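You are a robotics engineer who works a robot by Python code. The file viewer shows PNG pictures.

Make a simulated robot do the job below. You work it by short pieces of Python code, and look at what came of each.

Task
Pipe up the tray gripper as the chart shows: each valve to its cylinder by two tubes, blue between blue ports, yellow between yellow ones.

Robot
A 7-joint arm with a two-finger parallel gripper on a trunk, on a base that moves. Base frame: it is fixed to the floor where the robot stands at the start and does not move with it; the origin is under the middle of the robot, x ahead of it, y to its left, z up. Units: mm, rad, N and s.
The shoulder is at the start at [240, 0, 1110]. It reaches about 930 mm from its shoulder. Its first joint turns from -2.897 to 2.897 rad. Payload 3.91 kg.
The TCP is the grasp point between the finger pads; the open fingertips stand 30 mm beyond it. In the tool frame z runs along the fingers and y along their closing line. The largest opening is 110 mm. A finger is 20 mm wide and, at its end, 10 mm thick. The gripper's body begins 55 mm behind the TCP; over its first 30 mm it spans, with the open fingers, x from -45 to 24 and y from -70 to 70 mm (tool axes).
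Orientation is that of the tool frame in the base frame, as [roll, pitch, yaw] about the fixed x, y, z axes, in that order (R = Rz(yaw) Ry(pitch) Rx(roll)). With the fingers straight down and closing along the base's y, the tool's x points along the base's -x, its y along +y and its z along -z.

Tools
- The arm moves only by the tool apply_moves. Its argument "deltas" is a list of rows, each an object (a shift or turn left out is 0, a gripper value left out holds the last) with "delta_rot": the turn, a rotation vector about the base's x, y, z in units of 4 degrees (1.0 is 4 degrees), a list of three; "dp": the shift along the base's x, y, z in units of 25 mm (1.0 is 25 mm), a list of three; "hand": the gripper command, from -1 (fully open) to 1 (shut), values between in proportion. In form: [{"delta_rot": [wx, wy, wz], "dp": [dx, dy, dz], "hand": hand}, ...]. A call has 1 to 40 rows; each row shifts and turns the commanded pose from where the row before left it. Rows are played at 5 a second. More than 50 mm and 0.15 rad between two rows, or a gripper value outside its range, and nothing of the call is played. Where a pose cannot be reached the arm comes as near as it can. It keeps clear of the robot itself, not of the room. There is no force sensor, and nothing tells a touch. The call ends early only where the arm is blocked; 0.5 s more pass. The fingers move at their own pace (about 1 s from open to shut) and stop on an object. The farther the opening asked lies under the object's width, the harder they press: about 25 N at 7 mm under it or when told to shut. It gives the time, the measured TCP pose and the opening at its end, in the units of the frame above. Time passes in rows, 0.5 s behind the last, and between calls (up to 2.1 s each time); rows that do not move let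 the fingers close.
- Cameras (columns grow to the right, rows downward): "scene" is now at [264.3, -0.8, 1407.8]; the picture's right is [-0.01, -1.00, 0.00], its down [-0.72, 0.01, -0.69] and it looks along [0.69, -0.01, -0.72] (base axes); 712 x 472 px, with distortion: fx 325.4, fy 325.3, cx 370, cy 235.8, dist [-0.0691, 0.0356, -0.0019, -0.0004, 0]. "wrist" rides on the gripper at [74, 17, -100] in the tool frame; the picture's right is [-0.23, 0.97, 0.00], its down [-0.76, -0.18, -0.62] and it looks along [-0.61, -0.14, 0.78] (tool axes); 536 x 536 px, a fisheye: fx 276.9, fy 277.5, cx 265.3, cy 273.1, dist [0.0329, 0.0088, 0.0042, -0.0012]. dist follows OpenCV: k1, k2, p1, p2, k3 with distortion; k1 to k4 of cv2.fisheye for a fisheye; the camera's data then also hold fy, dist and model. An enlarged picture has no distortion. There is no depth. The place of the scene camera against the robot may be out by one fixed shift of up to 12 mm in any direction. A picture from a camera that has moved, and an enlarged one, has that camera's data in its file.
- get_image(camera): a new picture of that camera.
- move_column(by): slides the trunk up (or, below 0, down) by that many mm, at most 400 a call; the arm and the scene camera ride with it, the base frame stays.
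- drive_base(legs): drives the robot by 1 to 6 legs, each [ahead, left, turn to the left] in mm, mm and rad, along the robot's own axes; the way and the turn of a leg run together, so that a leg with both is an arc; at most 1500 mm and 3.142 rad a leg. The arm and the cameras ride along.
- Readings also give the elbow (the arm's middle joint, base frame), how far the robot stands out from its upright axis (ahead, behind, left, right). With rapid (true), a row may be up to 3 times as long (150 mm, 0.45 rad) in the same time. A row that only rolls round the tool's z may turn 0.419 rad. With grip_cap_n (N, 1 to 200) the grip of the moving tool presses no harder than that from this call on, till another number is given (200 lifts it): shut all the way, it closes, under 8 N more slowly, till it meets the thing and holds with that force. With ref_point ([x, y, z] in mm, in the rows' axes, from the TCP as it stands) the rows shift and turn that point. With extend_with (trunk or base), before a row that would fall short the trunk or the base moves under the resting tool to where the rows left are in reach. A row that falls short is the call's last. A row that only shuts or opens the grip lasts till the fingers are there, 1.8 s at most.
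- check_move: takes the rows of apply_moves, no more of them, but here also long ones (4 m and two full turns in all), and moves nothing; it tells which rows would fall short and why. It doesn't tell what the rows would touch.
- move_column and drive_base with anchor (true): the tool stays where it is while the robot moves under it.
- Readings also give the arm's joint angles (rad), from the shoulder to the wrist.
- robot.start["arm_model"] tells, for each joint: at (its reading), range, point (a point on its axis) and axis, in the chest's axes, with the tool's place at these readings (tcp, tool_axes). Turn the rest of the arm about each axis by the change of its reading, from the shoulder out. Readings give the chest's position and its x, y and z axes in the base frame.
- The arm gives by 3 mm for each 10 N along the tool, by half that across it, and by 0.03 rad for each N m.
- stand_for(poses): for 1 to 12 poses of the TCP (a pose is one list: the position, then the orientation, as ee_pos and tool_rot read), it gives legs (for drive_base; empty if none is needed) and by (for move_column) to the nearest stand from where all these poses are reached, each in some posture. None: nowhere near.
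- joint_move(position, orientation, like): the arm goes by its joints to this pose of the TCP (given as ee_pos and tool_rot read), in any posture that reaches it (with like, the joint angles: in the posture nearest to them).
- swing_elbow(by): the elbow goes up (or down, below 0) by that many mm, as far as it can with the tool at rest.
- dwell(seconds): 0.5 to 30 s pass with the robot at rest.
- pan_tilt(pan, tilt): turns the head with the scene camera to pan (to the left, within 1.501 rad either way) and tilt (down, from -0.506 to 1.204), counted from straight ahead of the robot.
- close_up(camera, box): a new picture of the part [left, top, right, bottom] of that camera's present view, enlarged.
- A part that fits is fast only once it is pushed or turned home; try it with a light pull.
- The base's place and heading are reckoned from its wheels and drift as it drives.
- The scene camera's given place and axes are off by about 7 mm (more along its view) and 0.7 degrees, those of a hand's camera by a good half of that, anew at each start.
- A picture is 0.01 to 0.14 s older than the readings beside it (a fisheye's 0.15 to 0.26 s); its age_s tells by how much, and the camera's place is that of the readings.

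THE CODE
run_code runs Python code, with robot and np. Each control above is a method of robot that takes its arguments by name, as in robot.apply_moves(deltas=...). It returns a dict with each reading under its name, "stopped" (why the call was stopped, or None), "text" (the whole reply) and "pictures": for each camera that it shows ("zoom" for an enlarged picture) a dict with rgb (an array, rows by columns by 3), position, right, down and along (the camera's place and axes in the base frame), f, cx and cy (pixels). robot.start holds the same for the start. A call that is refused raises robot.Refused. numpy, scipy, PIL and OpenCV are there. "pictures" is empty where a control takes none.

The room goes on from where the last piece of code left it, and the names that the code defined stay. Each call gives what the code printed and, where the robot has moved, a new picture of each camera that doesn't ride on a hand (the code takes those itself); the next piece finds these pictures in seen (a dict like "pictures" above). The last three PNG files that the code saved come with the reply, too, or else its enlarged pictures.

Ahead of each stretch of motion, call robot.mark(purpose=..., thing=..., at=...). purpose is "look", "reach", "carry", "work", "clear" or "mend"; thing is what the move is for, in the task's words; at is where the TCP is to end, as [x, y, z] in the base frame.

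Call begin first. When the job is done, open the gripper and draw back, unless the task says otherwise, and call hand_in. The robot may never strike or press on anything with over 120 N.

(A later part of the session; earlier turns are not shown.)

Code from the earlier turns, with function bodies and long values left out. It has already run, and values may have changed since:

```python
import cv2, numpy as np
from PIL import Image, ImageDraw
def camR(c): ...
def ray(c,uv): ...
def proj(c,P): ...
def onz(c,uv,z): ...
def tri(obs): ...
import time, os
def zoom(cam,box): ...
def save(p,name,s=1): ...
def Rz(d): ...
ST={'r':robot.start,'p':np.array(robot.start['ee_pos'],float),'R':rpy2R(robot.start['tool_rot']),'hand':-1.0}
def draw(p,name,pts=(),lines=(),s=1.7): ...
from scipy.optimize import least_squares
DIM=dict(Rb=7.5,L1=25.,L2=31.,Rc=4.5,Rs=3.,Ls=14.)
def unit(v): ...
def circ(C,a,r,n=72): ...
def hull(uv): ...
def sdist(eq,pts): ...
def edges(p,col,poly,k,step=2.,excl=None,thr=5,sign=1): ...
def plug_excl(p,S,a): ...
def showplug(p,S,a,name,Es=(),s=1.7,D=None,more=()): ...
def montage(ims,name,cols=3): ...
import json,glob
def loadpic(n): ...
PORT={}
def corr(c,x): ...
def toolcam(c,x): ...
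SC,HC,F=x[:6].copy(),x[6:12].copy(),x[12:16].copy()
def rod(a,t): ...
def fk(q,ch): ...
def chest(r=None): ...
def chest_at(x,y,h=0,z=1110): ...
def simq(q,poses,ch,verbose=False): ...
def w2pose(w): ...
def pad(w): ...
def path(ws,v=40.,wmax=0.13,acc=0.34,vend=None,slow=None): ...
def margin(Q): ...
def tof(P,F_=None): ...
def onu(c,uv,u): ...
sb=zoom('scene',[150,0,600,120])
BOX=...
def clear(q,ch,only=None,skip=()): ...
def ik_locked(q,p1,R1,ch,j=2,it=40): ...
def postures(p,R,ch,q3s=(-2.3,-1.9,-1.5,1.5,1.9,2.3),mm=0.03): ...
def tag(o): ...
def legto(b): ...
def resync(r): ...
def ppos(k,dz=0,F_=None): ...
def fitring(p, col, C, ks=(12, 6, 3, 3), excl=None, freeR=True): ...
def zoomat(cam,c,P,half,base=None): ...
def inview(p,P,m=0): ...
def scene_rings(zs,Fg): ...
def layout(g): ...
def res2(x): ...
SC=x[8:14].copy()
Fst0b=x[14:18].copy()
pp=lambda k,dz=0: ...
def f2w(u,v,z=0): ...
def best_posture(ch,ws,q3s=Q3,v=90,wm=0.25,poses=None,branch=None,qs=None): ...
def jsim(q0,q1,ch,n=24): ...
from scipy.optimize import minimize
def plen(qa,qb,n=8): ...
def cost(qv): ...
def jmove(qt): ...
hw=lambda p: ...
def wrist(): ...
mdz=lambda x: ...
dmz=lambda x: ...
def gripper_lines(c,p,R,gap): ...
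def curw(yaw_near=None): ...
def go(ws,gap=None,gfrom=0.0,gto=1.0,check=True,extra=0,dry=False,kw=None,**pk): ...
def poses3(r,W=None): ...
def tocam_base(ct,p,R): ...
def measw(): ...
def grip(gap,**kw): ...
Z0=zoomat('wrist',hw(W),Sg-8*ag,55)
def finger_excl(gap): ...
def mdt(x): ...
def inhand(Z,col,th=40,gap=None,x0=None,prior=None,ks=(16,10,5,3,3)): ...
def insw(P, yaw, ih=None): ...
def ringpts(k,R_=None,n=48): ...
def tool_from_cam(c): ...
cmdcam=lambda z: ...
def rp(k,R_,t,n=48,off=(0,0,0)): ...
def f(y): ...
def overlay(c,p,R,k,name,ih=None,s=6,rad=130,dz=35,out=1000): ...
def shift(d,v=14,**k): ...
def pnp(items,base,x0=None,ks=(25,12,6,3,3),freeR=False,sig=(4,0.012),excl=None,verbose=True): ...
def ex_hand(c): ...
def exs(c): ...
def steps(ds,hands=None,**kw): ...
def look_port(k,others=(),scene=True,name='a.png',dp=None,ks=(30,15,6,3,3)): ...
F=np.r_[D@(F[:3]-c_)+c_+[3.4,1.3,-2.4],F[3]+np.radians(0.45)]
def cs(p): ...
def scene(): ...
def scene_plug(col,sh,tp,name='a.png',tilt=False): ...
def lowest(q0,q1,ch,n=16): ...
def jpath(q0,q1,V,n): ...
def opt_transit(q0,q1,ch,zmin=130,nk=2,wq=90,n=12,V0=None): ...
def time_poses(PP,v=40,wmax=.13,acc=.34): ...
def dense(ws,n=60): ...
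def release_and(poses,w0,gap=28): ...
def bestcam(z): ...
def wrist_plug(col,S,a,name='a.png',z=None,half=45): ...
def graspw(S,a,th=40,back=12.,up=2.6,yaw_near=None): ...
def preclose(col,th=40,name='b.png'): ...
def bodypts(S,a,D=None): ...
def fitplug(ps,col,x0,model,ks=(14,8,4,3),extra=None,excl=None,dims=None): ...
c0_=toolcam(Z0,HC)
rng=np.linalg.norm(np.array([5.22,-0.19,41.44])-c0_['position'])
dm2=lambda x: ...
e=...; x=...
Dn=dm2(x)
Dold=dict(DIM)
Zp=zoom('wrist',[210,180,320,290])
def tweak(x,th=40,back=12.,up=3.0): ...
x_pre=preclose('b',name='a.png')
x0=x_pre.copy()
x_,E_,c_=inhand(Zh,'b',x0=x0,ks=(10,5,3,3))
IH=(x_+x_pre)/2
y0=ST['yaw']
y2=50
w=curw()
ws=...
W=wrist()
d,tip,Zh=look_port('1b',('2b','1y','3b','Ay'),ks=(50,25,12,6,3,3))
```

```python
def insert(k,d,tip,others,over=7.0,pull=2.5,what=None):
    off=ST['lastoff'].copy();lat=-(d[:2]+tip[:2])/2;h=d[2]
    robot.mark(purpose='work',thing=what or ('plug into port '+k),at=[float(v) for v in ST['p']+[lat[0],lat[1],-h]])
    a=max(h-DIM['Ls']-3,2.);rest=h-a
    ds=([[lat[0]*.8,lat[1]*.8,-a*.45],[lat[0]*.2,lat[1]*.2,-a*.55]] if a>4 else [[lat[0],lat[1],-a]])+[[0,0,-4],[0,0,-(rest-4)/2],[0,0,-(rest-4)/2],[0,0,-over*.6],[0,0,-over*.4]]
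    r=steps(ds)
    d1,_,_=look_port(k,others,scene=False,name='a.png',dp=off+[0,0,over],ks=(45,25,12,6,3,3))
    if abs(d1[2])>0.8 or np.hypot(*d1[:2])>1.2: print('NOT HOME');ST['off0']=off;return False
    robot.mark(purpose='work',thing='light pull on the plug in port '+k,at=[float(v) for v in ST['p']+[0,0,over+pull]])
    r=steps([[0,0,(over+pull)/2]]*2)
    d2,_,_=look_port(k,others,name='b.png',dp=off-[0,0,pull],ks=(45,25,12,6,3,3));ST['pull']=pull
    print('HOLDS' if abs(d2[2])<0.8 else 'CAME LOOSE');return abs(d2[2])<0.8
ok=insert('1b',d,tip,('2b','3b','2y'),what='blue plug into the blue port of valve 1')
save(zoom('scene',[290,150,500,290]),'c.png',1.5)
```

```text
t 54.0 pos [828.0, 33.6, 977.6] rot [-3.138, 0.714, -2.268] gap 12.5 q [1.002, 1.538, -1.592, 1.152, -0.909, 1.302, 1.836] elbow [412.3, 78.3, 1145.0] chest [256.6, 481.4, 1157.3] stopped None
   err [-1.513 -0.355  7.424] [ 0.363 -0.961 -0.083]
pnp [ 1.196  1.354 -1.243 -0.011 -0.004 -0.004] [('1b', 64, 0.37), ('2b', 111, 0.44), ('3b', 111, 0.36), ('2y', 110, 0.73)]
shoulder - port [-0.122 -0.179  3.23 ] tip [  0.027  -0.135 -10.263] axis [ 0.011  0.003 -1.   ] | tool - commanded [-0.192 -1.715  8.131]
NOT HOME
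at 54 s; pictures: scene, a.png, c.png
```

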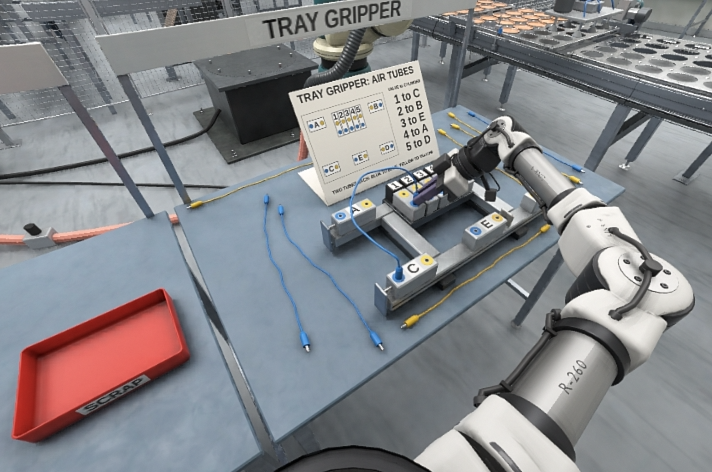

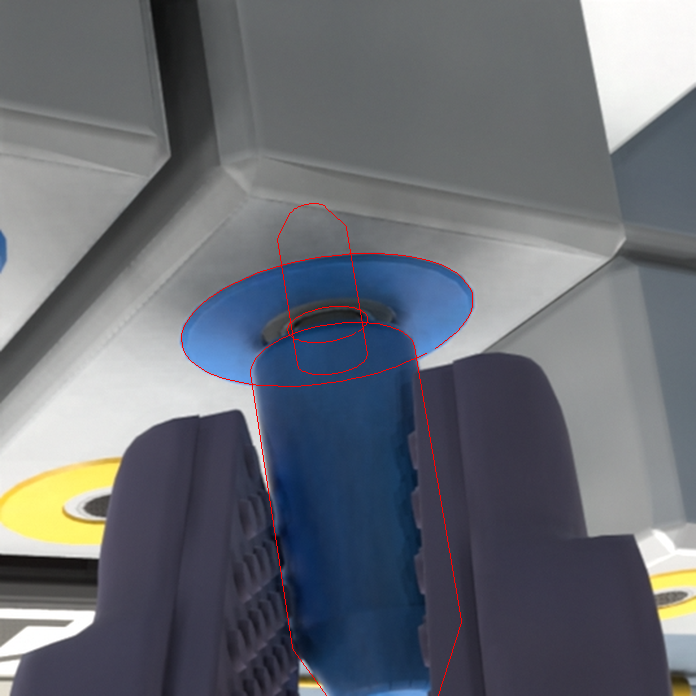

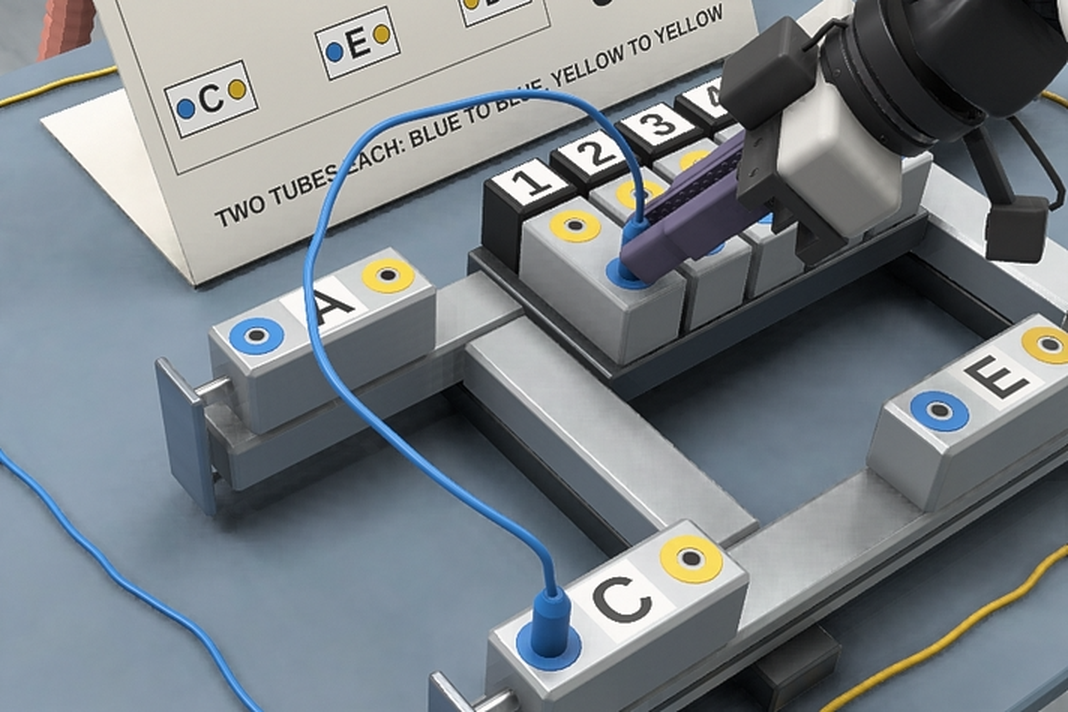

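```python
off=ST['off0']
r=steps([[0,0,-2],[0,0,-2]])
d1,_,_=look_port('1b',('2b','3b','2y'),scene=False,dp=off+[0,0,12],ks=(45,25,12,6,3,3))
```

```text
t 54.6 pos [827.9, 33.5, 977.4] rot [-3.136, 0.718, -2.269] gap 12.5 q [0.998, 1.532, -1.592, 1.143, -0.906, 1.304, 1.829] elbow [411.7, 81.3, 1143.6] chest [255.7, 484.4, 1157.1] stopped None
   err [-1.613 -0.455 11.224] [ 0.482 -1.175 -0.216]
pnp [ 0.572 -2.907 -0.419 -0.014 -0.004 -0.003] [('1b', 46, 0.29), ('2b', 111, 0.46), ('3b', 110, 0.41), ('2y', 110, 0.94)]
shoulder - port [-0.057 -0.141  0.209] tip [  0.112  -0.068 -13.284] axis [ 0.013  0.005 -1.   ] | tool - commanded [-0.19  -1.745  9.051]
at 55 s; pictures: scene, a.png
```

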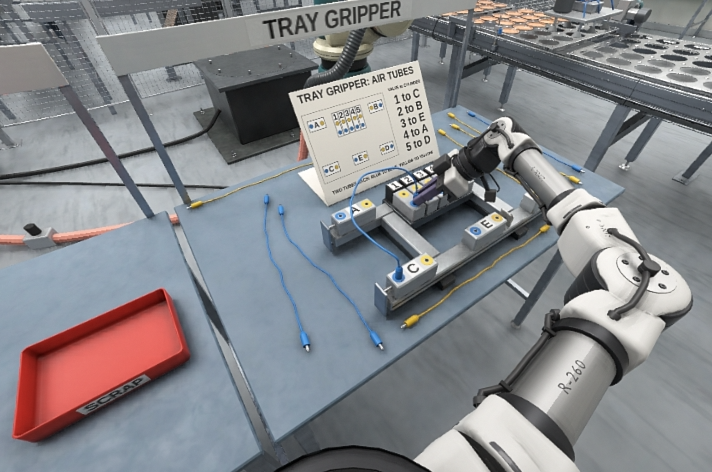

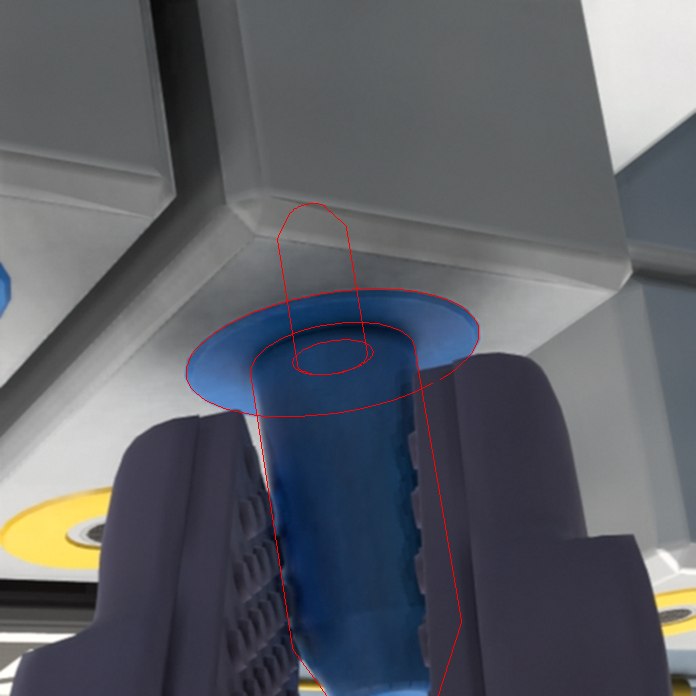

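```python
robot.mark(purpose='work',thing='light pull on the blue plug in valve 1',at=[float(v) for v in ST['p']+[0,0,14.5]])
r=steps([[0,0,-1.5],[0,0,0],[0,0,8],[0,0,8]]);ST['pull']=3.5
d2,_,_=look_port('1b',('2b','3b','2y'),dp=off-[0,0,3.5],ks=(45,25,12,6,3,3))
save(zoom('scene',[330,250,570,350]),'b.png',1.7)
```

```text
t 55.9 pos [830.2, 34.3, 977.1] rot [3.133, 0.694, -2.277] gap 12.2 q [0.995, 1.55, -1.597, 1.15, -0.913, 1.312, 1.848] elbow [414.0, 83.4, 1145.8] chest [257.4, 480.6, 1155.4] stopped None
   err [ 0.687  0.345 -3.576] [-0.17   0.184 -0.146]
pnp [-0.067  0.616 -0.012  0.003 -0.001  0.005] [('1b', 47, 0.33), ('2b', 110, 0.49), ('3b', 111, 0.38), ('2y', 111, 0.67)]
shoulder - port [ 0.028 -0.153  0.118] tip [ -0.047  -0.139 -13.375] axis [-0.006  0.001 -1.   ] | tool - commanded [ 0.614 -1.656 -5.197]
at 56 s; pictures: scene, a.png, b.png
```

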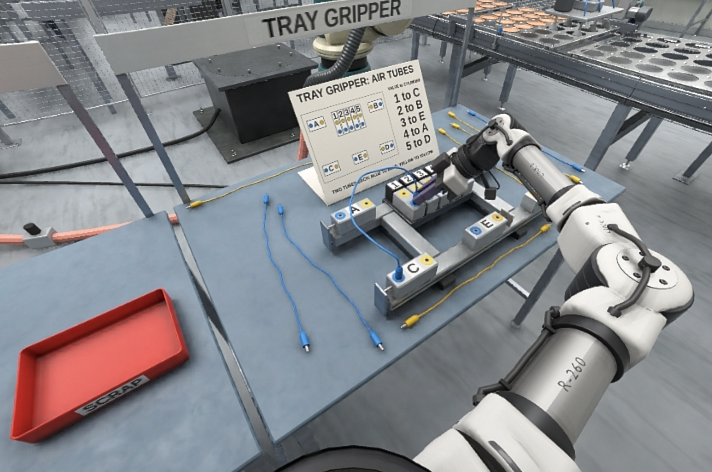

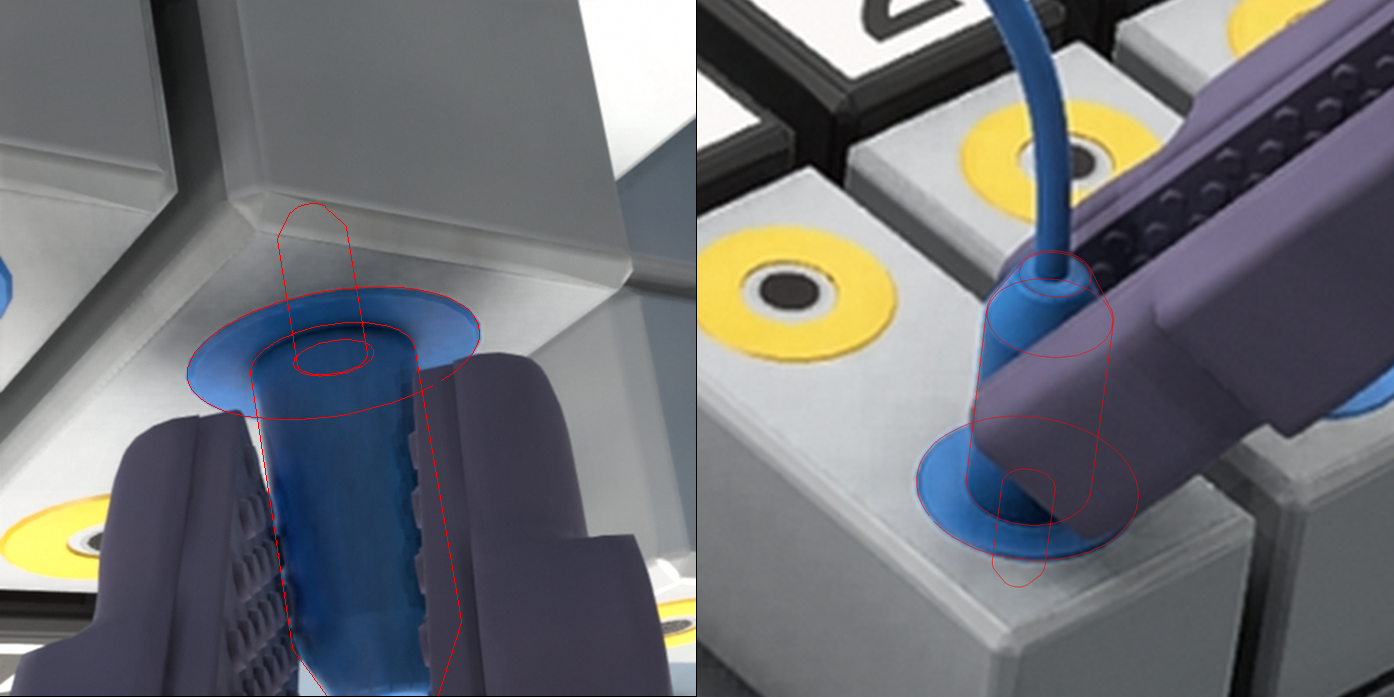

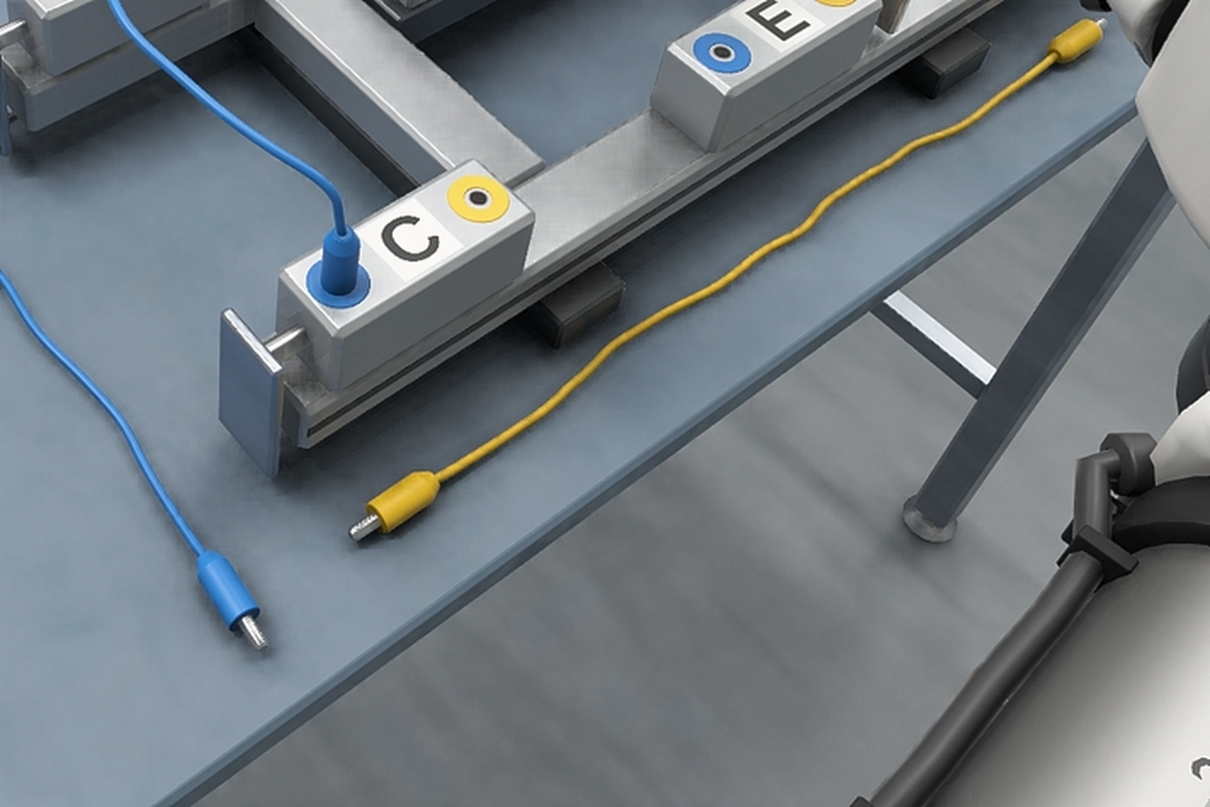

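```python
NS=22;LT=426.;ELL=70.;GJ=0.9
RB=np.array([BOX[k] for k in BOX if k not in('sign','post1','post2','table2','tray')],float)
def rod_contact(X):
    d=np.maximum(RB[:,0::2]-X[...,None,:],X[...,None,:]-RB[:,1::2]);D=(np.linalg.norm(np.maximum(d,0),axis=-1)+np.minimum(d.max(-1),0)).min(-1)
    e=unit([160,0,260]);n=np.array([-e[2],0,e[0]]);Y=X-[166,0,-92];dc=np.maximum(np.maximum(Y@n,-40-Y@n),np.maximum(abs(Y[...,1])-214,Y@e-310))
    return np.maximum(2-np.minimum(D,dc),0)
def holo(T,m1,m2):
    m=np.broadcast_to(m1,T[...,0,:].shape).copy()
    for i in range(T.shape[-2]-1):
        a,b=T[...,i,:],T[...,i+1,:];m=m-(a+b)*((m*b).sum(-1)/(1+(a*b).sum(-1)))[...,None]
    return np.arctan2((np.cross(m,m2)*T[...,-1,:]).sum(-1),(m*m2).sum(-1))
def rod_solve(X,e1,e2,tw,ell=None,others=(),it=40,gj=None):
    # frame coordinates. e = (point where the tube leaves, direction along the tube from end 1 to end 2, side vector)
    ell=ell or ELL;gj=GJ if gj is None else gj;l=LT/NS;wl=np.r_[l/2,np.full(NS-1,l),l/2];O=np.vstack(others) if len(others) else None
    def parts(Y):
        B=Y.shape[0];P=np.concatenate([np.broadcast_to(e1[0],(B,1,3)),Y,np.broadcast_to(e2[0],(B,1,3))],1);E=np.diff(P,axis=1);n=np.linalg.norm(E,axis=2)
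        T=np.concatenate([np.broadcast_to(e1[1],(B,1,3)),E/n[...,None],np.broadcast_to(e2[1],(B,1,3))],1)
        h=holo(T,e1[2],e2[2]);h=tw+(h-tw+np.pi)%(2*np.pi)-np.pi
        r=[(np.diff(T,axis=1)*np.sqrt(100/wl)[:,None]).reshape(B,-1),(n-l)*1.0,(h*np.sqrt(100*gj/LT))[:,None],rod_contact(Y)*.3,np.sqrt(200*l*np.maximum(Y[...,2]+3000,1)/ell**3)]
        if O is not None: r.append(.15*np.maximum(10-np.linalg.norm(Y[:,:,None]-O,axis=3).min(2),0))
        return np.concatenate(r,1),h
    y=X[1:-1].ravel().copy();lam=1e-4;n=len(y)
    for _ in range(it):
        Rr,h=parts(np.vstack([y,y+1e-4*np.eye(n)]).reshape(n+1,-1,3));r=Rr[0];J=(Rr[1:]-r).T/1e-4;tw=h[0];H=J.T@J;g=J.T@r
        for _k in range(8):
            d=-np.linalg.solve(H+lam*np.eye(n),g);d*=min(1,8/abs(d).max());r2=parts((y+d).reshape(1,-1,3))[0][0]
            if r2@r2<r@r: y=y+d;lam=max(lam/4,1e-7);break
            lam*=6
        else: break
        if abs(d).max()<0.02:break
    return np.vstack([e1[0],y.reshape(-1,3),e2[0]]),tw
def arch(k1,k2,tau,side,ell=None,others=(),gj=None,it=250):
    A=np.r_[PORT[k1],30.];B=np.r_[PORT[k2],30.];c=unit(B-A);nrm=np.cross([0,0,1],c);s=np.linspace(0,1,NS+1);D=np.linalg.norm(B-A)
    hgt=np.sqrt(max(LT**2-D**2,1))*.42;X=A+np.outer(s,B-A)+np.outer(np.sin(np.pi*s)**.7*hgt,unit(np.array([0,0,1])+side*.6*nrm))
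    tw=0
    for t in np.linspace(0,np.radians(tau),int(abs(tau)/45)+2):   # tau: how far the second end is turned to the left
        X,tw=rod_solve(X,(A,np.array([0,0,1.]),nrm),(B,np.array([0,0,-1.]),Rz(np.degrees(t))@nrm),tw,ell,others,it=30,gj=gj)
    return rod_solve(X,(A,np.array([0,0,1.]),nrm),(B,np.array([0,0,-1.]),Rz(tau)@nrm),tw,ell,others,it=it,gj=gj)[0]
def tobase(X): return np.array(X)@Rz(np.degrees(F[3])).T+F[:3]
Zt=zoom('scene',[290,150,500,290]);c=cs(Zt);L=[];t0=time.time()
for ell,col in((55,(255,0,0)),(70,(0,255,0)),(85,(255,0,255)),(100,(0,0,0))):
    X=arch('Cb','1b',0,1,ell);L.append((proj(c,tobase(X)),col));print(ell,X[::4].round().tolist())
draw(Zt,'a.png',lines=L,s=1.6);print(time.time()-t0)
```

```text
55 [[-189.0, 252.0, 30.0], [-136.0, 250.0, 9.0], [-111.0, 236.0, -62.0], [-66.0, 186.0, -87.0], [-39.0, 149.0, -27.0], [-39.0, 114.0, 41.0]]
70 [[-189.0, 252.0, 30.0], [-131.0, 271.0, 40.0], [-81.0, 266.0, -19.0], [-30.0, 218.0, -39.0], [-10.0, 164.0, 11.0], [-30.0, 107.0, 54.0]]
85 [[-189.0, 252.0, 30.0], [-139.0, 275.0, 73.0], [-66.0, 282.0, 54.0], [-7.0, 237.0, 44.0], [1.0, 165.0, 66.0], [-32.0, 99.0, 63.0]]
100 [[-189.0, 252.0, 30.0], [-181.0, 246.0, 106.0], [-148.0, 213.0, 166.0], [-99.0, 157.0, 180.0], [-58.0, 107.0, 140.0], [-43.0, 86.0, 69.0]]
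4.342071771621704
at 56 s; pictures: a.png
```

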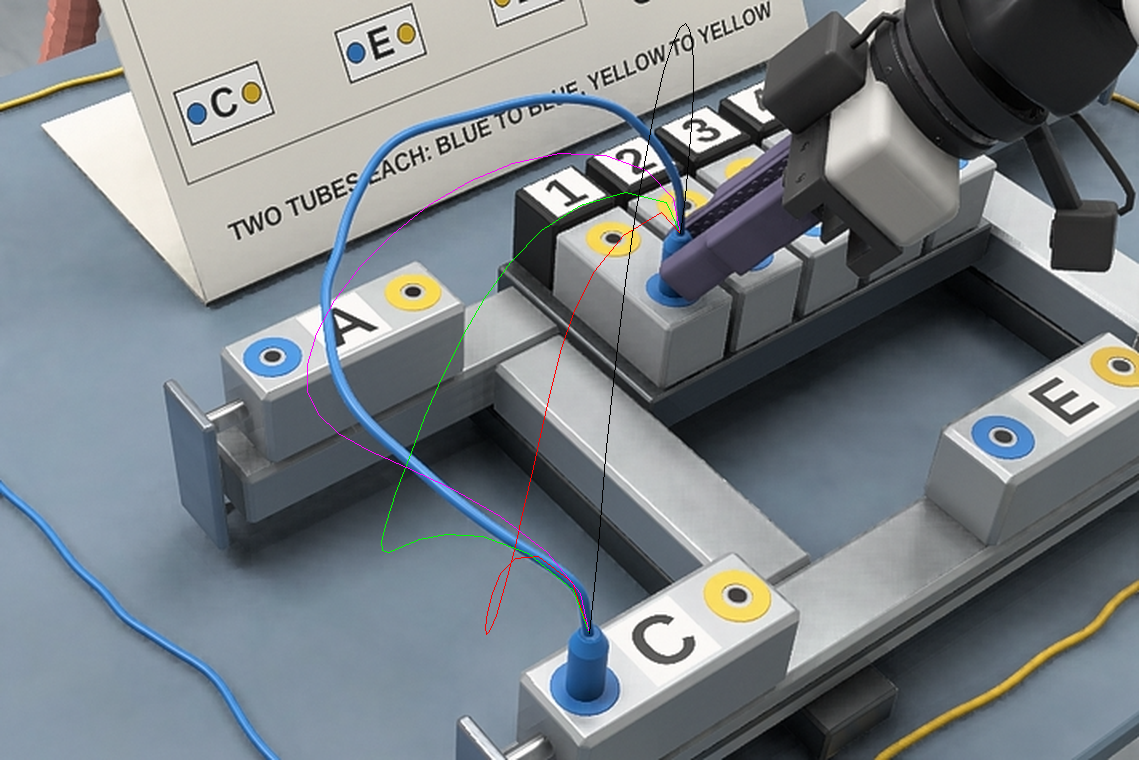

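```python
ELL=88.
def plan_view(curves,name,s=1.5,grip=None,size=None):
    u0,u1,v0,v1=-320,260,-600,600;I=Image.new('RGB',(int((v1-v0)*s),int((u1-u0)*s)),(200,210,220));d=ImageDraw.Draw(I);xy=lambda u,v:((v1-v)*s,(u1-u)*s)
    for k,b in BOX.items():
        if k in('sign','table2','tray'):continue
        d.rectangle([xy(b[1],b[3]),xy(b[0],b[2])],outline=(90,90,90))
    d.line([xy(166,214),xy(166,-214)],fill=(0,0,0),width=3)
    for k,(u,v) in PORT.items(): x,y=xy(u,v);d.ellipse([x-10*s,y-10*s,x+10*s,y+10*s],fill=(80,140,240) if k[1]=='b' else (240,210,40))
    for X,col in curves:
        d.line([xy(p[0],p[1]) for p in X],fill=col,width=3)
        for p in X[3:-2:4]: d.text(xy(p[0],p[1]),'%d'%p[2],fill=(0,0,0))
    if name:I.save(name)
    return I
T1=arch('Cb','1b',20,1);ims=[]
for tau in(-170,-90,60,200):
    cv=[(T1,(0,0,255))]
    for side,col in((1,(255,0,0)),(-1,(0,150,0))): cv.append((arch('Cy','1y',tau,side,others=[T1],it=120),col))
    for side,col in((1,(255,0,0)),(-1,(0,150,0))): cv.append((arch('By','2y',tau,side,it=120),col))
    I=plan_view(cv,None,s=1.).crop((250,60,950,520));ImageDraw.Draw(I).text((5,5),'tau %d'%tau,fill=(0,0,0));ims.append(I)
montage(ims,'a.png',2)
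```

```text
at 56 s; pictures: a.png
```

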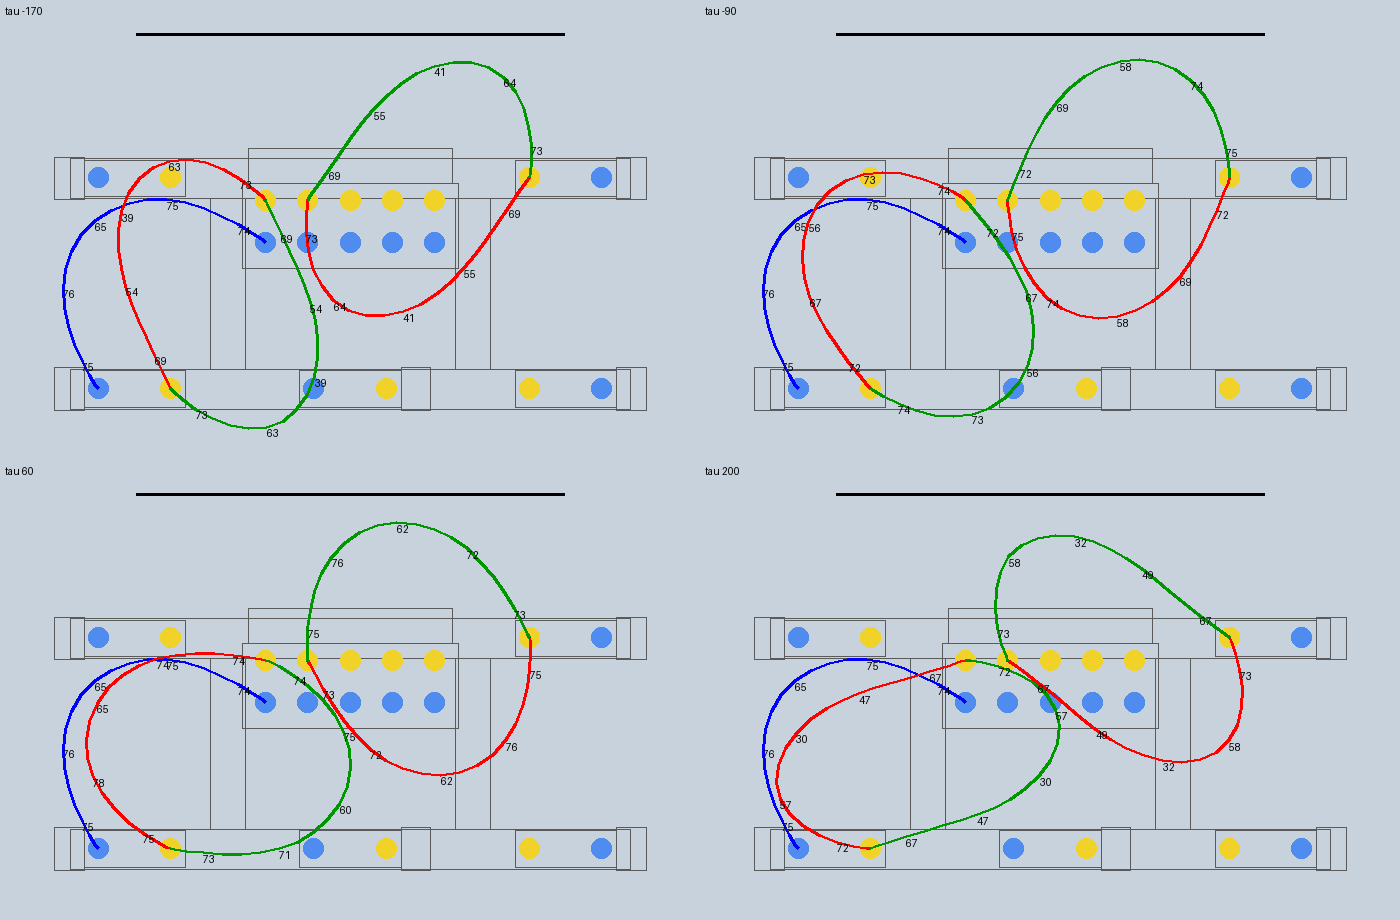

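```python
for n in range(26,34):
    try:
        d_=loadpic(n);print(n,d_['f'],d_['position'])
    except Exception as e: pass
ZL=[loadpic(n) for n in range(26,34) if glob.glob('pics/%03d_zoom.json'%n)];ZL=[z for z in ZL if z['f']<400][0];c=hw(ZL);print(ZL['f'])
def to_vertical(c,uv,xy):
    d=ray(c,uv);t=((np.array(xy)-c['position'][:2])@d[:2])/(d[:2]@d[:2]);return c['position']+t*d
for nm,foot,pts in [('FL',(488,127),[(428,163),(330,222),(220,295),(90,370),(0,425)]),('FR',(486,207),[(437,256),(365,335),(285,415)]),('RL',(405,103),[(315,131),(160,175),(0,215)])]:
    f_=onz(c,np.array(foot)/1.7,10);print(nm,f_.round(),[to_vertical(c,np.array(p_)/1.7,f_[:2]).round().tolist() for p_ in pts])
for p_ in[(270,430),(205,467),(345,490),(100,598),(228,604),(0,580),(120,690)]: print(p_,to_vertical(c,np.array(p_)/1.7,(240,0)).round(),to_vertical(c,np.array(p_)/1.7,(100,0)).round())
P_=[[240,0,1110],[240,0,1210],[140,0,1110],[0,0,850],[340,0,850],[340,0,10],[0,340,10],[240,240,10],[240,0,850]]
draw(c,'a.png',pts=proj(c,P_),lines=[proj(c,circ([0,0,5],[0,0,1],340)[np.r_[:72,0]])])
```

```text
26 1893.7 [ 264.3   -0.5 1408.1]
27 840.2 [ 264.3   -0.5 1408.1]
28 807.7 [ 264.3   -0.5 1408.1]
29 173.2 [ 578.9  581.7 1238.5]
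30 716.3 [ 578.9  581.7 1238.5]
31 988.0 [ 578.9  581.7 1238.5]
32 1423.1 [ 578.9  581.7 1238.5]
33 1282.3 [ 578.9  581.7 1238.5]
173.2
FL [129. 178.  10.] [[129.0, 178.0, 430.0], [129.0, 178.0, 759.0], [133.0, 173.0, 949.0], [131.0, 176.0, 1066.0], [131.0, 176.0, 1120.0]]
FR [ 119. -166.   10.] [[107.0, -158.0, 410.0], [107.0, -158.0, 757.0], [99.0, -153.0, 962.0]]
RL [-159.  173.   10.] [[-156.0, 168.0, 405.0], [-156.0, 168.0, 727.0], [-159.0, 173.0, 889.0]]
(270, 430) [ 210.   19. 1048.] [ 168.  -45. 1027.]
(205, 467) [ 191.   35. 1102.] [ 144.  -31. 1086.]
(345, 490) [ 323.  -35. 1097.] [ 303.  -84. 1086.]
(100, 598) [ 203.   25. 1211.] [ 160.  -40. 1209.]
(228, 604) [ 287.  -23. 1211.] [ 260.  -77. 1209.]
(0, 580) [ 156.   70. 1204.] [  99.    1. 1200.]
(120, 690) [ 257.   -9. 1267.] [ 225.  -68. 1270.]
at 56 s; pictures: a.png
```

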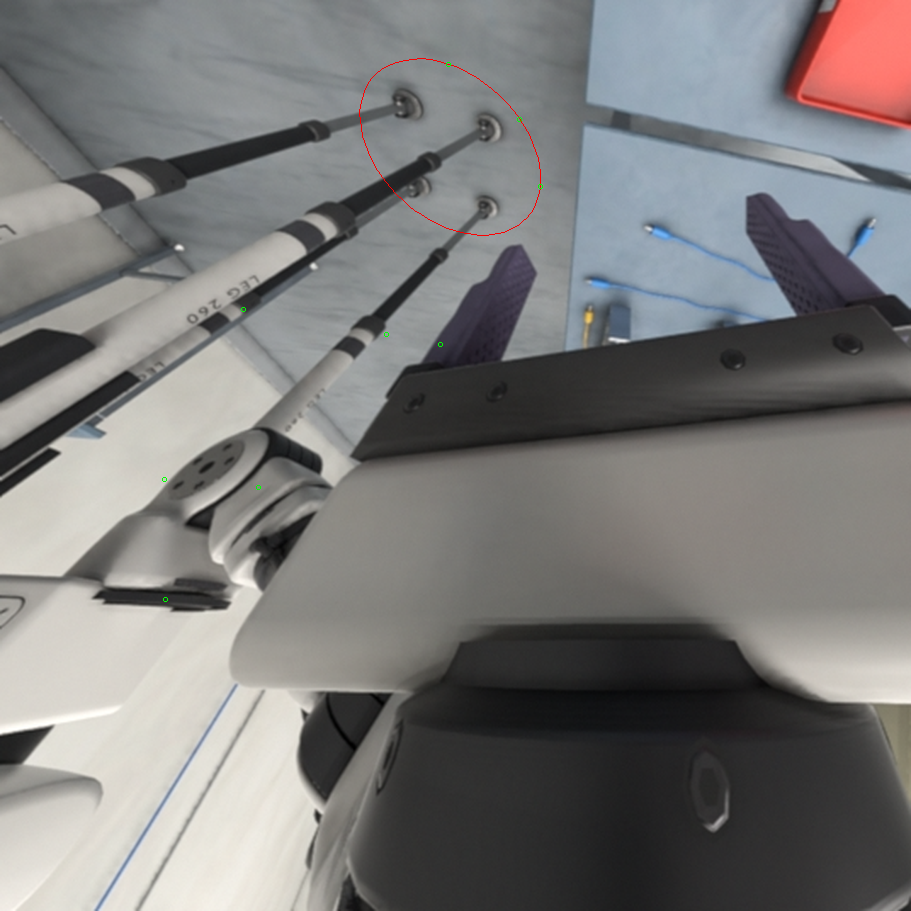

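```python
GP=[(x,y,z,0) for x in(-25,0,25) for y in(-55,-27,0,27,55) for z in(-55,-78,-100) if x!=0 or abs(y)==55 or z==-55]+[(-46,y,z,0) for y in(-25,25) for z in(-68,-100)]+[(81,19,-110,21),(52,10,-120,12),(0,0,-120,40),(0,0,-160,45)]
GN=['body']*(len(GP)-4)+['cam','cam','flange','flange'];GP=np.array(GP,float)
def spheres(q,ch):
    p,R,pts,_=fk(q,ch);P=[GP[:,:3]@R.T+p];r=list(GP[:,3]);n=list(GN)
    P.append([pts[5]]);r.append(52);n.append('wrist')
    for t in(.2,.4,.6,.8):P.append([pts[5]+(pts[3]-pts[5])*t]);r.append(42 if t<.5 else 55);n.append('fore')
    P.append([pts[3]]);r.append(75);n.append('elbow')
    for t in(.25,.5):P.append([pts[3]+(pts[1]-pts[3])*t]);r.append(55);n.append('upper')
    return np.vstack(P),np.array(r),n
def fw(u,v,z,yaw,tilt,roll=0): return np.r_[f2w(u,v,z),yaw+np.degrees(F[3]),tilt,roll]   # way point given in the frame's coordinates
def fwd(w): w=pad(w);return np.r_[tof(w[:3]),w[3]-np.degrees(F[3]),w[4:]].round(1)
def stand(u,v,h): p=f2w(u,v);return (p[0],p[1],F[3]+np.radians(h))
def arc(b,n=9):
    x,y,h=ST['r']['robot x, y, heading'];a,l,t=legto(b);out=[]
    for s in np.linspace(0,1,n):
        ts=t*s;V=np.eye(2) if abs(ts)<1e-6 else np.array([[np.sin(ts),-(1-np.cos(ts))],[1-np.cos(ts),np.sin(ts)]])/ts
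        d=Rz(np.degrees(h))[:2,:2]@V@(np.array([a,l])*s);out.append((x+d[0],y+d[1],h+ts))
    return out
def drive_check(b,q):
    z=chest()[0][2];o=[]
    for bb in arc(b):
        c_=tof([bb[0],bb[1],0]);legs=[tof(np.r_[bb[:2],0]+Rz(np.degrees(bb[2]))@[130,s*170,0])[0] for s in(1,-1)]
        p,R,pts,_=fk(q,chest_at(*bb,z=z))
        o.append((round(min(np.hypot(c_[0]+255,c_[1]-v_) for v_ in(515,630,-545))),round(-285-max(legs)-30),round(clear(q,chest_at(*bb,z=z))[0]),tof(p+30*R[:,2]).round().astype(int).tolist()))
    return o
c=cs(scene());print('chart foot',tof(onz(c,(299,174),F[2]-92)).round())
B2=stand(-530,250,0);ch=chest();ch2=chest_at(*B2,z=ch[0][2]);q=np.array(ST['r']['joint angles'])
w_=curw();w_[2]-=ST['pull'];zt_=ST['R'][:,2]
wr=[np.r_[w_[:3]-30*zt_+[0,0,4],w_[3:]],np.r_[w_[:3]-50*zt_+[0,0,75],w_[3]-3,42,0],fw(-95,90,190,35,45)]
posesR=path([w_]+wr,v=38,slow=(1,0,.4));Q,E=simq(q,posesR,ch);q1=Q[-1];print(len(posesR),q1.round(2),E.max())
wsY=[fw(345,490,30,-90,-48),fw(376,511,-83,-90,-50),fw(365,505,-30,-90,-50),fw(280,560,90,-85,-42),fw(200,640,170,-70,-35)]
for t in best_posture(ch2,wsY,(-2.2,-1.9,-1.6),branch=-1): print('m %.2f'%t[1],t[2],t[3].round(2),t[4].round(2))
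qT=best_posture(ch2,wsY,(-1.9,),branch=-1)[0][3]
def cost(qv):
    T1_=fk(qv,ch);T2_=fk(qv,ch2);z=(T1_[0]+30*T1_[1][:,2])[2]
    return plen(q1,qv)+plen(qv,qT)+80*(np.abs(qv-q1).max()+np.abs(qT-qv).max())+10*np.sum((qv-(q1+qT)/2)**2)+3000*np.sum(np.maximum(0.15-margin(qv),0))+2000*max(0.25-abs(qv[5]),0)+10*max(1130-z,0)+5*max(90-clear(qv,ch2)[0],0)
x0=(q1+qT)/2;x0[5]=-.3;x0[3]=1.9;x0[1]=2.0
qv=minimize(cost,x0,method='Nelder-Mead',options=dict(maxfev=2000,adaptive=True)).x
print(qv,jsim(q1,qv,ch),lowest(q1,qv,ch,6),jsim(qv,qT,ch2),drive_check(B2,qv),sep='\n')
```

```text
chart foot [345. 209. -92.]
10 [ 1.19  1.75 -1.42  1.33 -0.75  1.36  2.07] 0.04403524600470274
m 0.55 (24, 'fore', 'chart') [ 0.48  1.54 -1.6   1.15  2.28 -1.05  2.04] [ 0.21  1.86 -1.56  1.29  2.31 -1.25  2.26]
m 0.19 (31, 'fore', 'chart') [ 0.44  1.73 -1.9   1.15  2.67 -0.93  1.86] [ 0.18  2.07 -1.86  1.29  2.66 -1.12  2.08]
[ 0.938  1.518 -1.486  1.905  0.948 -0.339  1.906]
{'dev': 113, 'sink': 0, 'clear': (150, 'body', 'A'), 'lo': array([ 776.,   34., 1135.]), 'hi': array([ 967.,  278., 1250.])}
[([-95, 90, 190], 210), ([-5, 166, 246], 197), ([53, 210, 299], 203), ([95, 228, 314], 212), ([127, 248, 275], 195), ([134, 300, 191], 147)]
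{'dev': 50, 'sink': 21, 'clear': (38, 'wrist', 'chart'), 'lo': array([1169.,  406.,  968.]), 'hi': array([1199.,  480., 1136.])}
[(431, 166, 151, [130, 305, 191]), (425, 166, 153, [161, 311, 191]), (418, 164, 158, [190, 320, 191]), (402, 158, 152, [219, 331, 191]), (390, 150, 130, [247, 344, 191]), (382, 138, 111, [274, 359, 191]), (378, 123, 100, [300, 376, 191]), (378, 105, 95, [324, 395, 191]), (382, 85, 90, [347, 416, 191])]
at 56 s; pictures: none, as the robot has not moved
```

```python
Zc=zoom('scene',[260,0,440,120]);save(Zc,'a.png',1.6);c=cs(Zc)
def cs0(p):
    c=corr(p,SC);D=Rz(np.degrees(F[3]-Fst0b[3]));c['position']=D@(c['position']-Fst0b[:3])+F[:3];c['right'],c['down'],c['along']=(D@camR(c)).T;return c
c0=cs0(loadpic(18))
g=cv2.cvtColor(Zc['rgb'],cv2.COLOR_RGB2GRAY)
print(proj(c,f2w(326,214,168))*1.6,proj(c,f2w(326,-214,168))*1.6)
```

```text
[171.617 586.084] [971.865 378.874]
at 56 s; pictures: a.png
```

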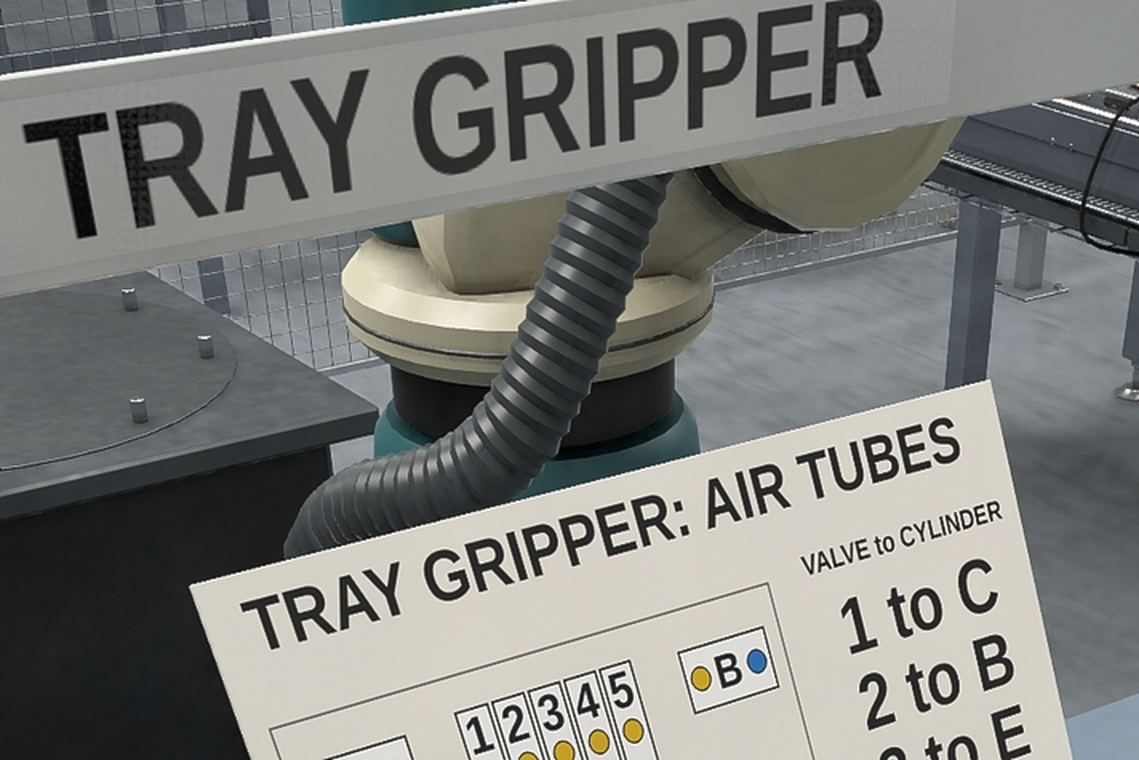

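```python
for a_,b_ in [((189,585),(97,78)),((990,379),(936,45))]:
    X,e=tri([(c,np.array(a_)/1.6),(c0,np.array(b_)/1.5)]);print('chart top',tof(X).round(),e)
sb0=cs0(sb)
X,e=tri([(c,np.array((24,126))/1.6),(sb0,np.array((310,1))/1.5)]);print('T top-left',tof(X).round(),e)
X,e=tri([(c,np.array((85,238))/1.6),(sb0,np.array((329,43))/1.5)]);print('T foot',tof(X).round(),e);u_s=tof(X)[0]
print('sign bottom',onu(c,np.array((0,297))/1.6,u_s).round(),onu(c,np.array((1139,87))/1.6,u_s).round())
```

```text
chart top [314. 211. 172.] [0.54, 0.54]
chart top [ 308. -209.  174.] [0.24, 0.24]
T top-left [402. 209. 312.] [0.51, 0.51]
T foot [397. 196. 275.] [0.53, 0.53]
sign bottom [397. 234. 260.] [ 397. -376.  258.]
at 56 s; pictures: none, as the robot has not moved
```

```python
BOX['sign']=[394,425,-570,570,257,355];BOX['sign2']=[394,425,600,1600,257,355];BOX['post3']=[402,425,620,650,-92,355];BOX['foot']=[166,346,-212,212,-92,-88]
def envd(P,skip=(),F_=None):
    X=tof(P,F_);ks=[k for k in BOX if k not in skip];B=np.array([BOX[k] for k in ks],float)
    lo=B[:,0::2];hi=B[:,1::2];d=np.maximum(lo[None]-X[:,None],X[:,None]-hi[None])
    D=np.linalg.norm(np.maximum(d,0),axis=2)+np.minimum(d.max(2),0)
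    e=unit([146,0,265]);n=np.array([-e[2],0,e[0]]);Y=X-[166,0,-92];c=np.c_[Y@e,Y[:,1],Y@n]
    d=np.maximum(np.array([0,-213,-6])-c,c-[304,213,0]);Dc=np.linalg.norm(np.maximum(d,0),axis=1)+np.minimum(d.max(1),0)
    return np.c_[D,Dc],ks+['chart']
_sph=spheres
def spheres(q,ch):
    p,R,pts,_=fk(q,ch);P=[GP[:,:3]@R.T+p];r=list(GP[:,3]);n=list(GN)
    P.append([pts[5]]);r.append(52);n.append('wrist')
    for t in(.1,.2,.3,.4,.5,.65,.8):P.append([pts[5]+(pts[3]-pts[5])*t]);r.append(44 if t<.55 else 56);n.append('fore')
    P.append([pts[3]]);r.append(75);n.append('elbow')
    for t in(.25,.5):P.append([pts[3]+(pts[1]-pts[3])*t]);r.append(55);n.append('upper')
    return np.vstack(P),np.array(r),n
wsY=[fw(300,505,5,-90,-45),fw(368,511,-45,-90,-45),fw(376,511,-83,-90,-45),fw(368,508,-45,-90,-45),fw(322,545,40,-90,-45),fw(285,620,150,-85,-42),fw(180,680,200,-65,-35)]
for t in best_posture(ch2,wsY,(-2.1,-2.0,-1.8,-1.6),branch=-1,v=40): print('m %.2f'%t[1],t[2],t[3].round(2),t[4].round(2))
qT=best_posture(ch2,wsY,(-1.8,),branch=-1)[0][3]
def cost(qv):
    T1_=fk(qv,ch);T2_=fk(qv,ch2);z=(T1_[0]+30*T1_[1][:,2])[2];u2=tof(T2_[0]+30*T2_[1][:,2])[0]
    return plen(q1,qv)+plen(qv,qT)+80*(np.abs(qv-q1).max()+np.abs(qT-qv).max())+10*np.sum((qv-(q1+qT)/2)**2)+3000*np.sum(np.maximum(0.15-margin(qv),0))+2000*max(0.25-abs(qv[5]),0)+10*max(1100-z,0)+5*max(110-clear(qv,ch2)[0],0)+10*max(u2-260,0)
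qv=minimize(cost,qv,method='Nelder-Mead',options=dict(maxfev=2000,adaptive=True)).x
print(qv,jsim(q1,qv,ch),lowest(q1,qv,ch,6),jsim(qv,qT,ch2),lowest(qv,qT,ch2,6),drive_check(B2,qv),sep='\n')
```

```text
m 0.39 (30, 'fore', 'chart') [ 0.52  1.66 -1.8   1.37  2.39 -0.86  2.08] [ 0.09  1.97 -1.66  1.18  2.47 -1.28  2.16]
m 0.62 (27, 'fore', 'chart') [ 0.54  1.5  -1.6   1.37  2.11 -0.98  2.21] [ 0.09  1.84 -1.46  1.18  2.25 -1.37  2.26]
m 0.11 (31, 'wrist', 'sign') [ 0.47  1.81 -2.    1.37  2.7  -0.77  1.9 ] [ 0.05  2.11 -1.89  1.18  2.73 -1.2   2.03]
[ 1.089  1.482 -1.567  2.129  0.963 -0.25   1.884]
{'dev': 105, 'sink': 0, 'clear': (128, 'body', 'pA'), 'lo': array([ 776.,   34., 1105.]), 'hi': array([ 907.,  321., 1219.])}
[([-95, 90, 190], 210), ([-19, 176, 231], 185), ([27, 232, 272], 181), ([58, 263, 280], 183), ([76, 295, 240], 167), ([67, 357, 161], 116)]
{'dev': 45, 'sink': 7, 'clear': (51, 'wrist', 'chart'), 'lo': array([1084.,  400.,  958.]), 'hi': array([1142.,  490., 1105.])}
[([260, 424, 161], 109), ([296, 429, 100], 78), ([312, 438, 48], 43), ([314, 453, 12], 26), ([308, 475, -3], 27), ([300, 505, 5], 41)]
[(431, 166, 130, [63, 361, 161]), (425, 166, 127, [89, 362, 161]), (418, 164, 126, [115, 365, 161]), (402, 158, 126, [141, 370, 161]), (390, 150, 128, [166, 377, 161]), (382, 138, 117, [191, 386, 161]), (378, 123, 109, [215, 397, 161]), (378, 105, 110, [238, 409, 161]), (382, 85, 110, [260, 424, 161])]
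at 56 s; pictures: none, as the robot has not moved
```

```python
robot.mark(purpose='clear',thing='blue plug in valve 1',at=[float(v) for v in posesR[-1][0]])
r=release_and(posesR,w_,gap=26);assert r['stopped'] is None
W=wrist();save(W,'w.png',1.5);save(zoom('scene',[290,130,530,290]),'a.png',1.5)
q=np.array(r['joint angles']);js=jsim(q,qv,chest());print(js);assert js['clear'][0]>80
robot.mark(purpose='reach',thing='plug of the yellow tube behind the chart',at=[float(v) for v in w2pose(wsY[2])[0]])
r=jmove(qv);assert r['stopped'] is None and np.abs(np.array(r['joint angles'])-qv).max()<0.4
print(drive_check(B2,np.array(r['joint angles']))[-1])
t0=r['time_s'];r=robot.drive_base(legs=[legto(B2)]);resync(r);print(B2,r['time_s']-t0)
```

```text
t 59.4 pos [776.2, 34.2, 1151.9] rot [3.137, 0.776, -2.402] gap 26.0 q [1.189, 1.752, -1.424, 1.319, -0.75, 1.367, 2.072] elbow [346.9, 81.3, 1229.2] chest [256.9, 481.0, 1155.9] stopped None
   err [0.477 0.328 1.483]
{'dev': 105, 'sink': 0, 'clear': (129, 'body', 'pA'), 'lo': array([ 776.,   33., 1106.]), 'hi': array([ 907.,  322., 1219.])}
t 62.3 pos [889.2, 321.5, 1105.3] rot [1.743, 0.22, 2.039] gap 26.0 q [1.089, 1.461, -1.55, 2.129, 1.011, -0.272, 1.829] elbow [382.9, 78.7, 1113.6] chest [257.7, 481.7, 1154.0] stopped None
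   wanted [ 1.089  1.482 -1.567  2.129  0.963 -0.25   1.884] err [-0.197 -0.384 -0.56 ]
(382, 85, 103, [260, 423, 162])
t 65.7 pos [1095.4, 390.6, 1105.8] rot [1.743, 0.22, 2.65] gap 26.0 q [1.089, 1.463, -1.552, 2.128, 1.012, -0.271, 1.829] elbow [819.9, -101.7, 1116.9] chest [486.7, 157.8, 1153.9] stopped None
  base [349.2, 136.7, 0.134]
(np.float64(339.1325049704642), np.float64(149.80086505461063), np.float64(0.1314827941317797)) 3.4000000000000057
at 66 s; pictures: scene, w.png, a.png
```

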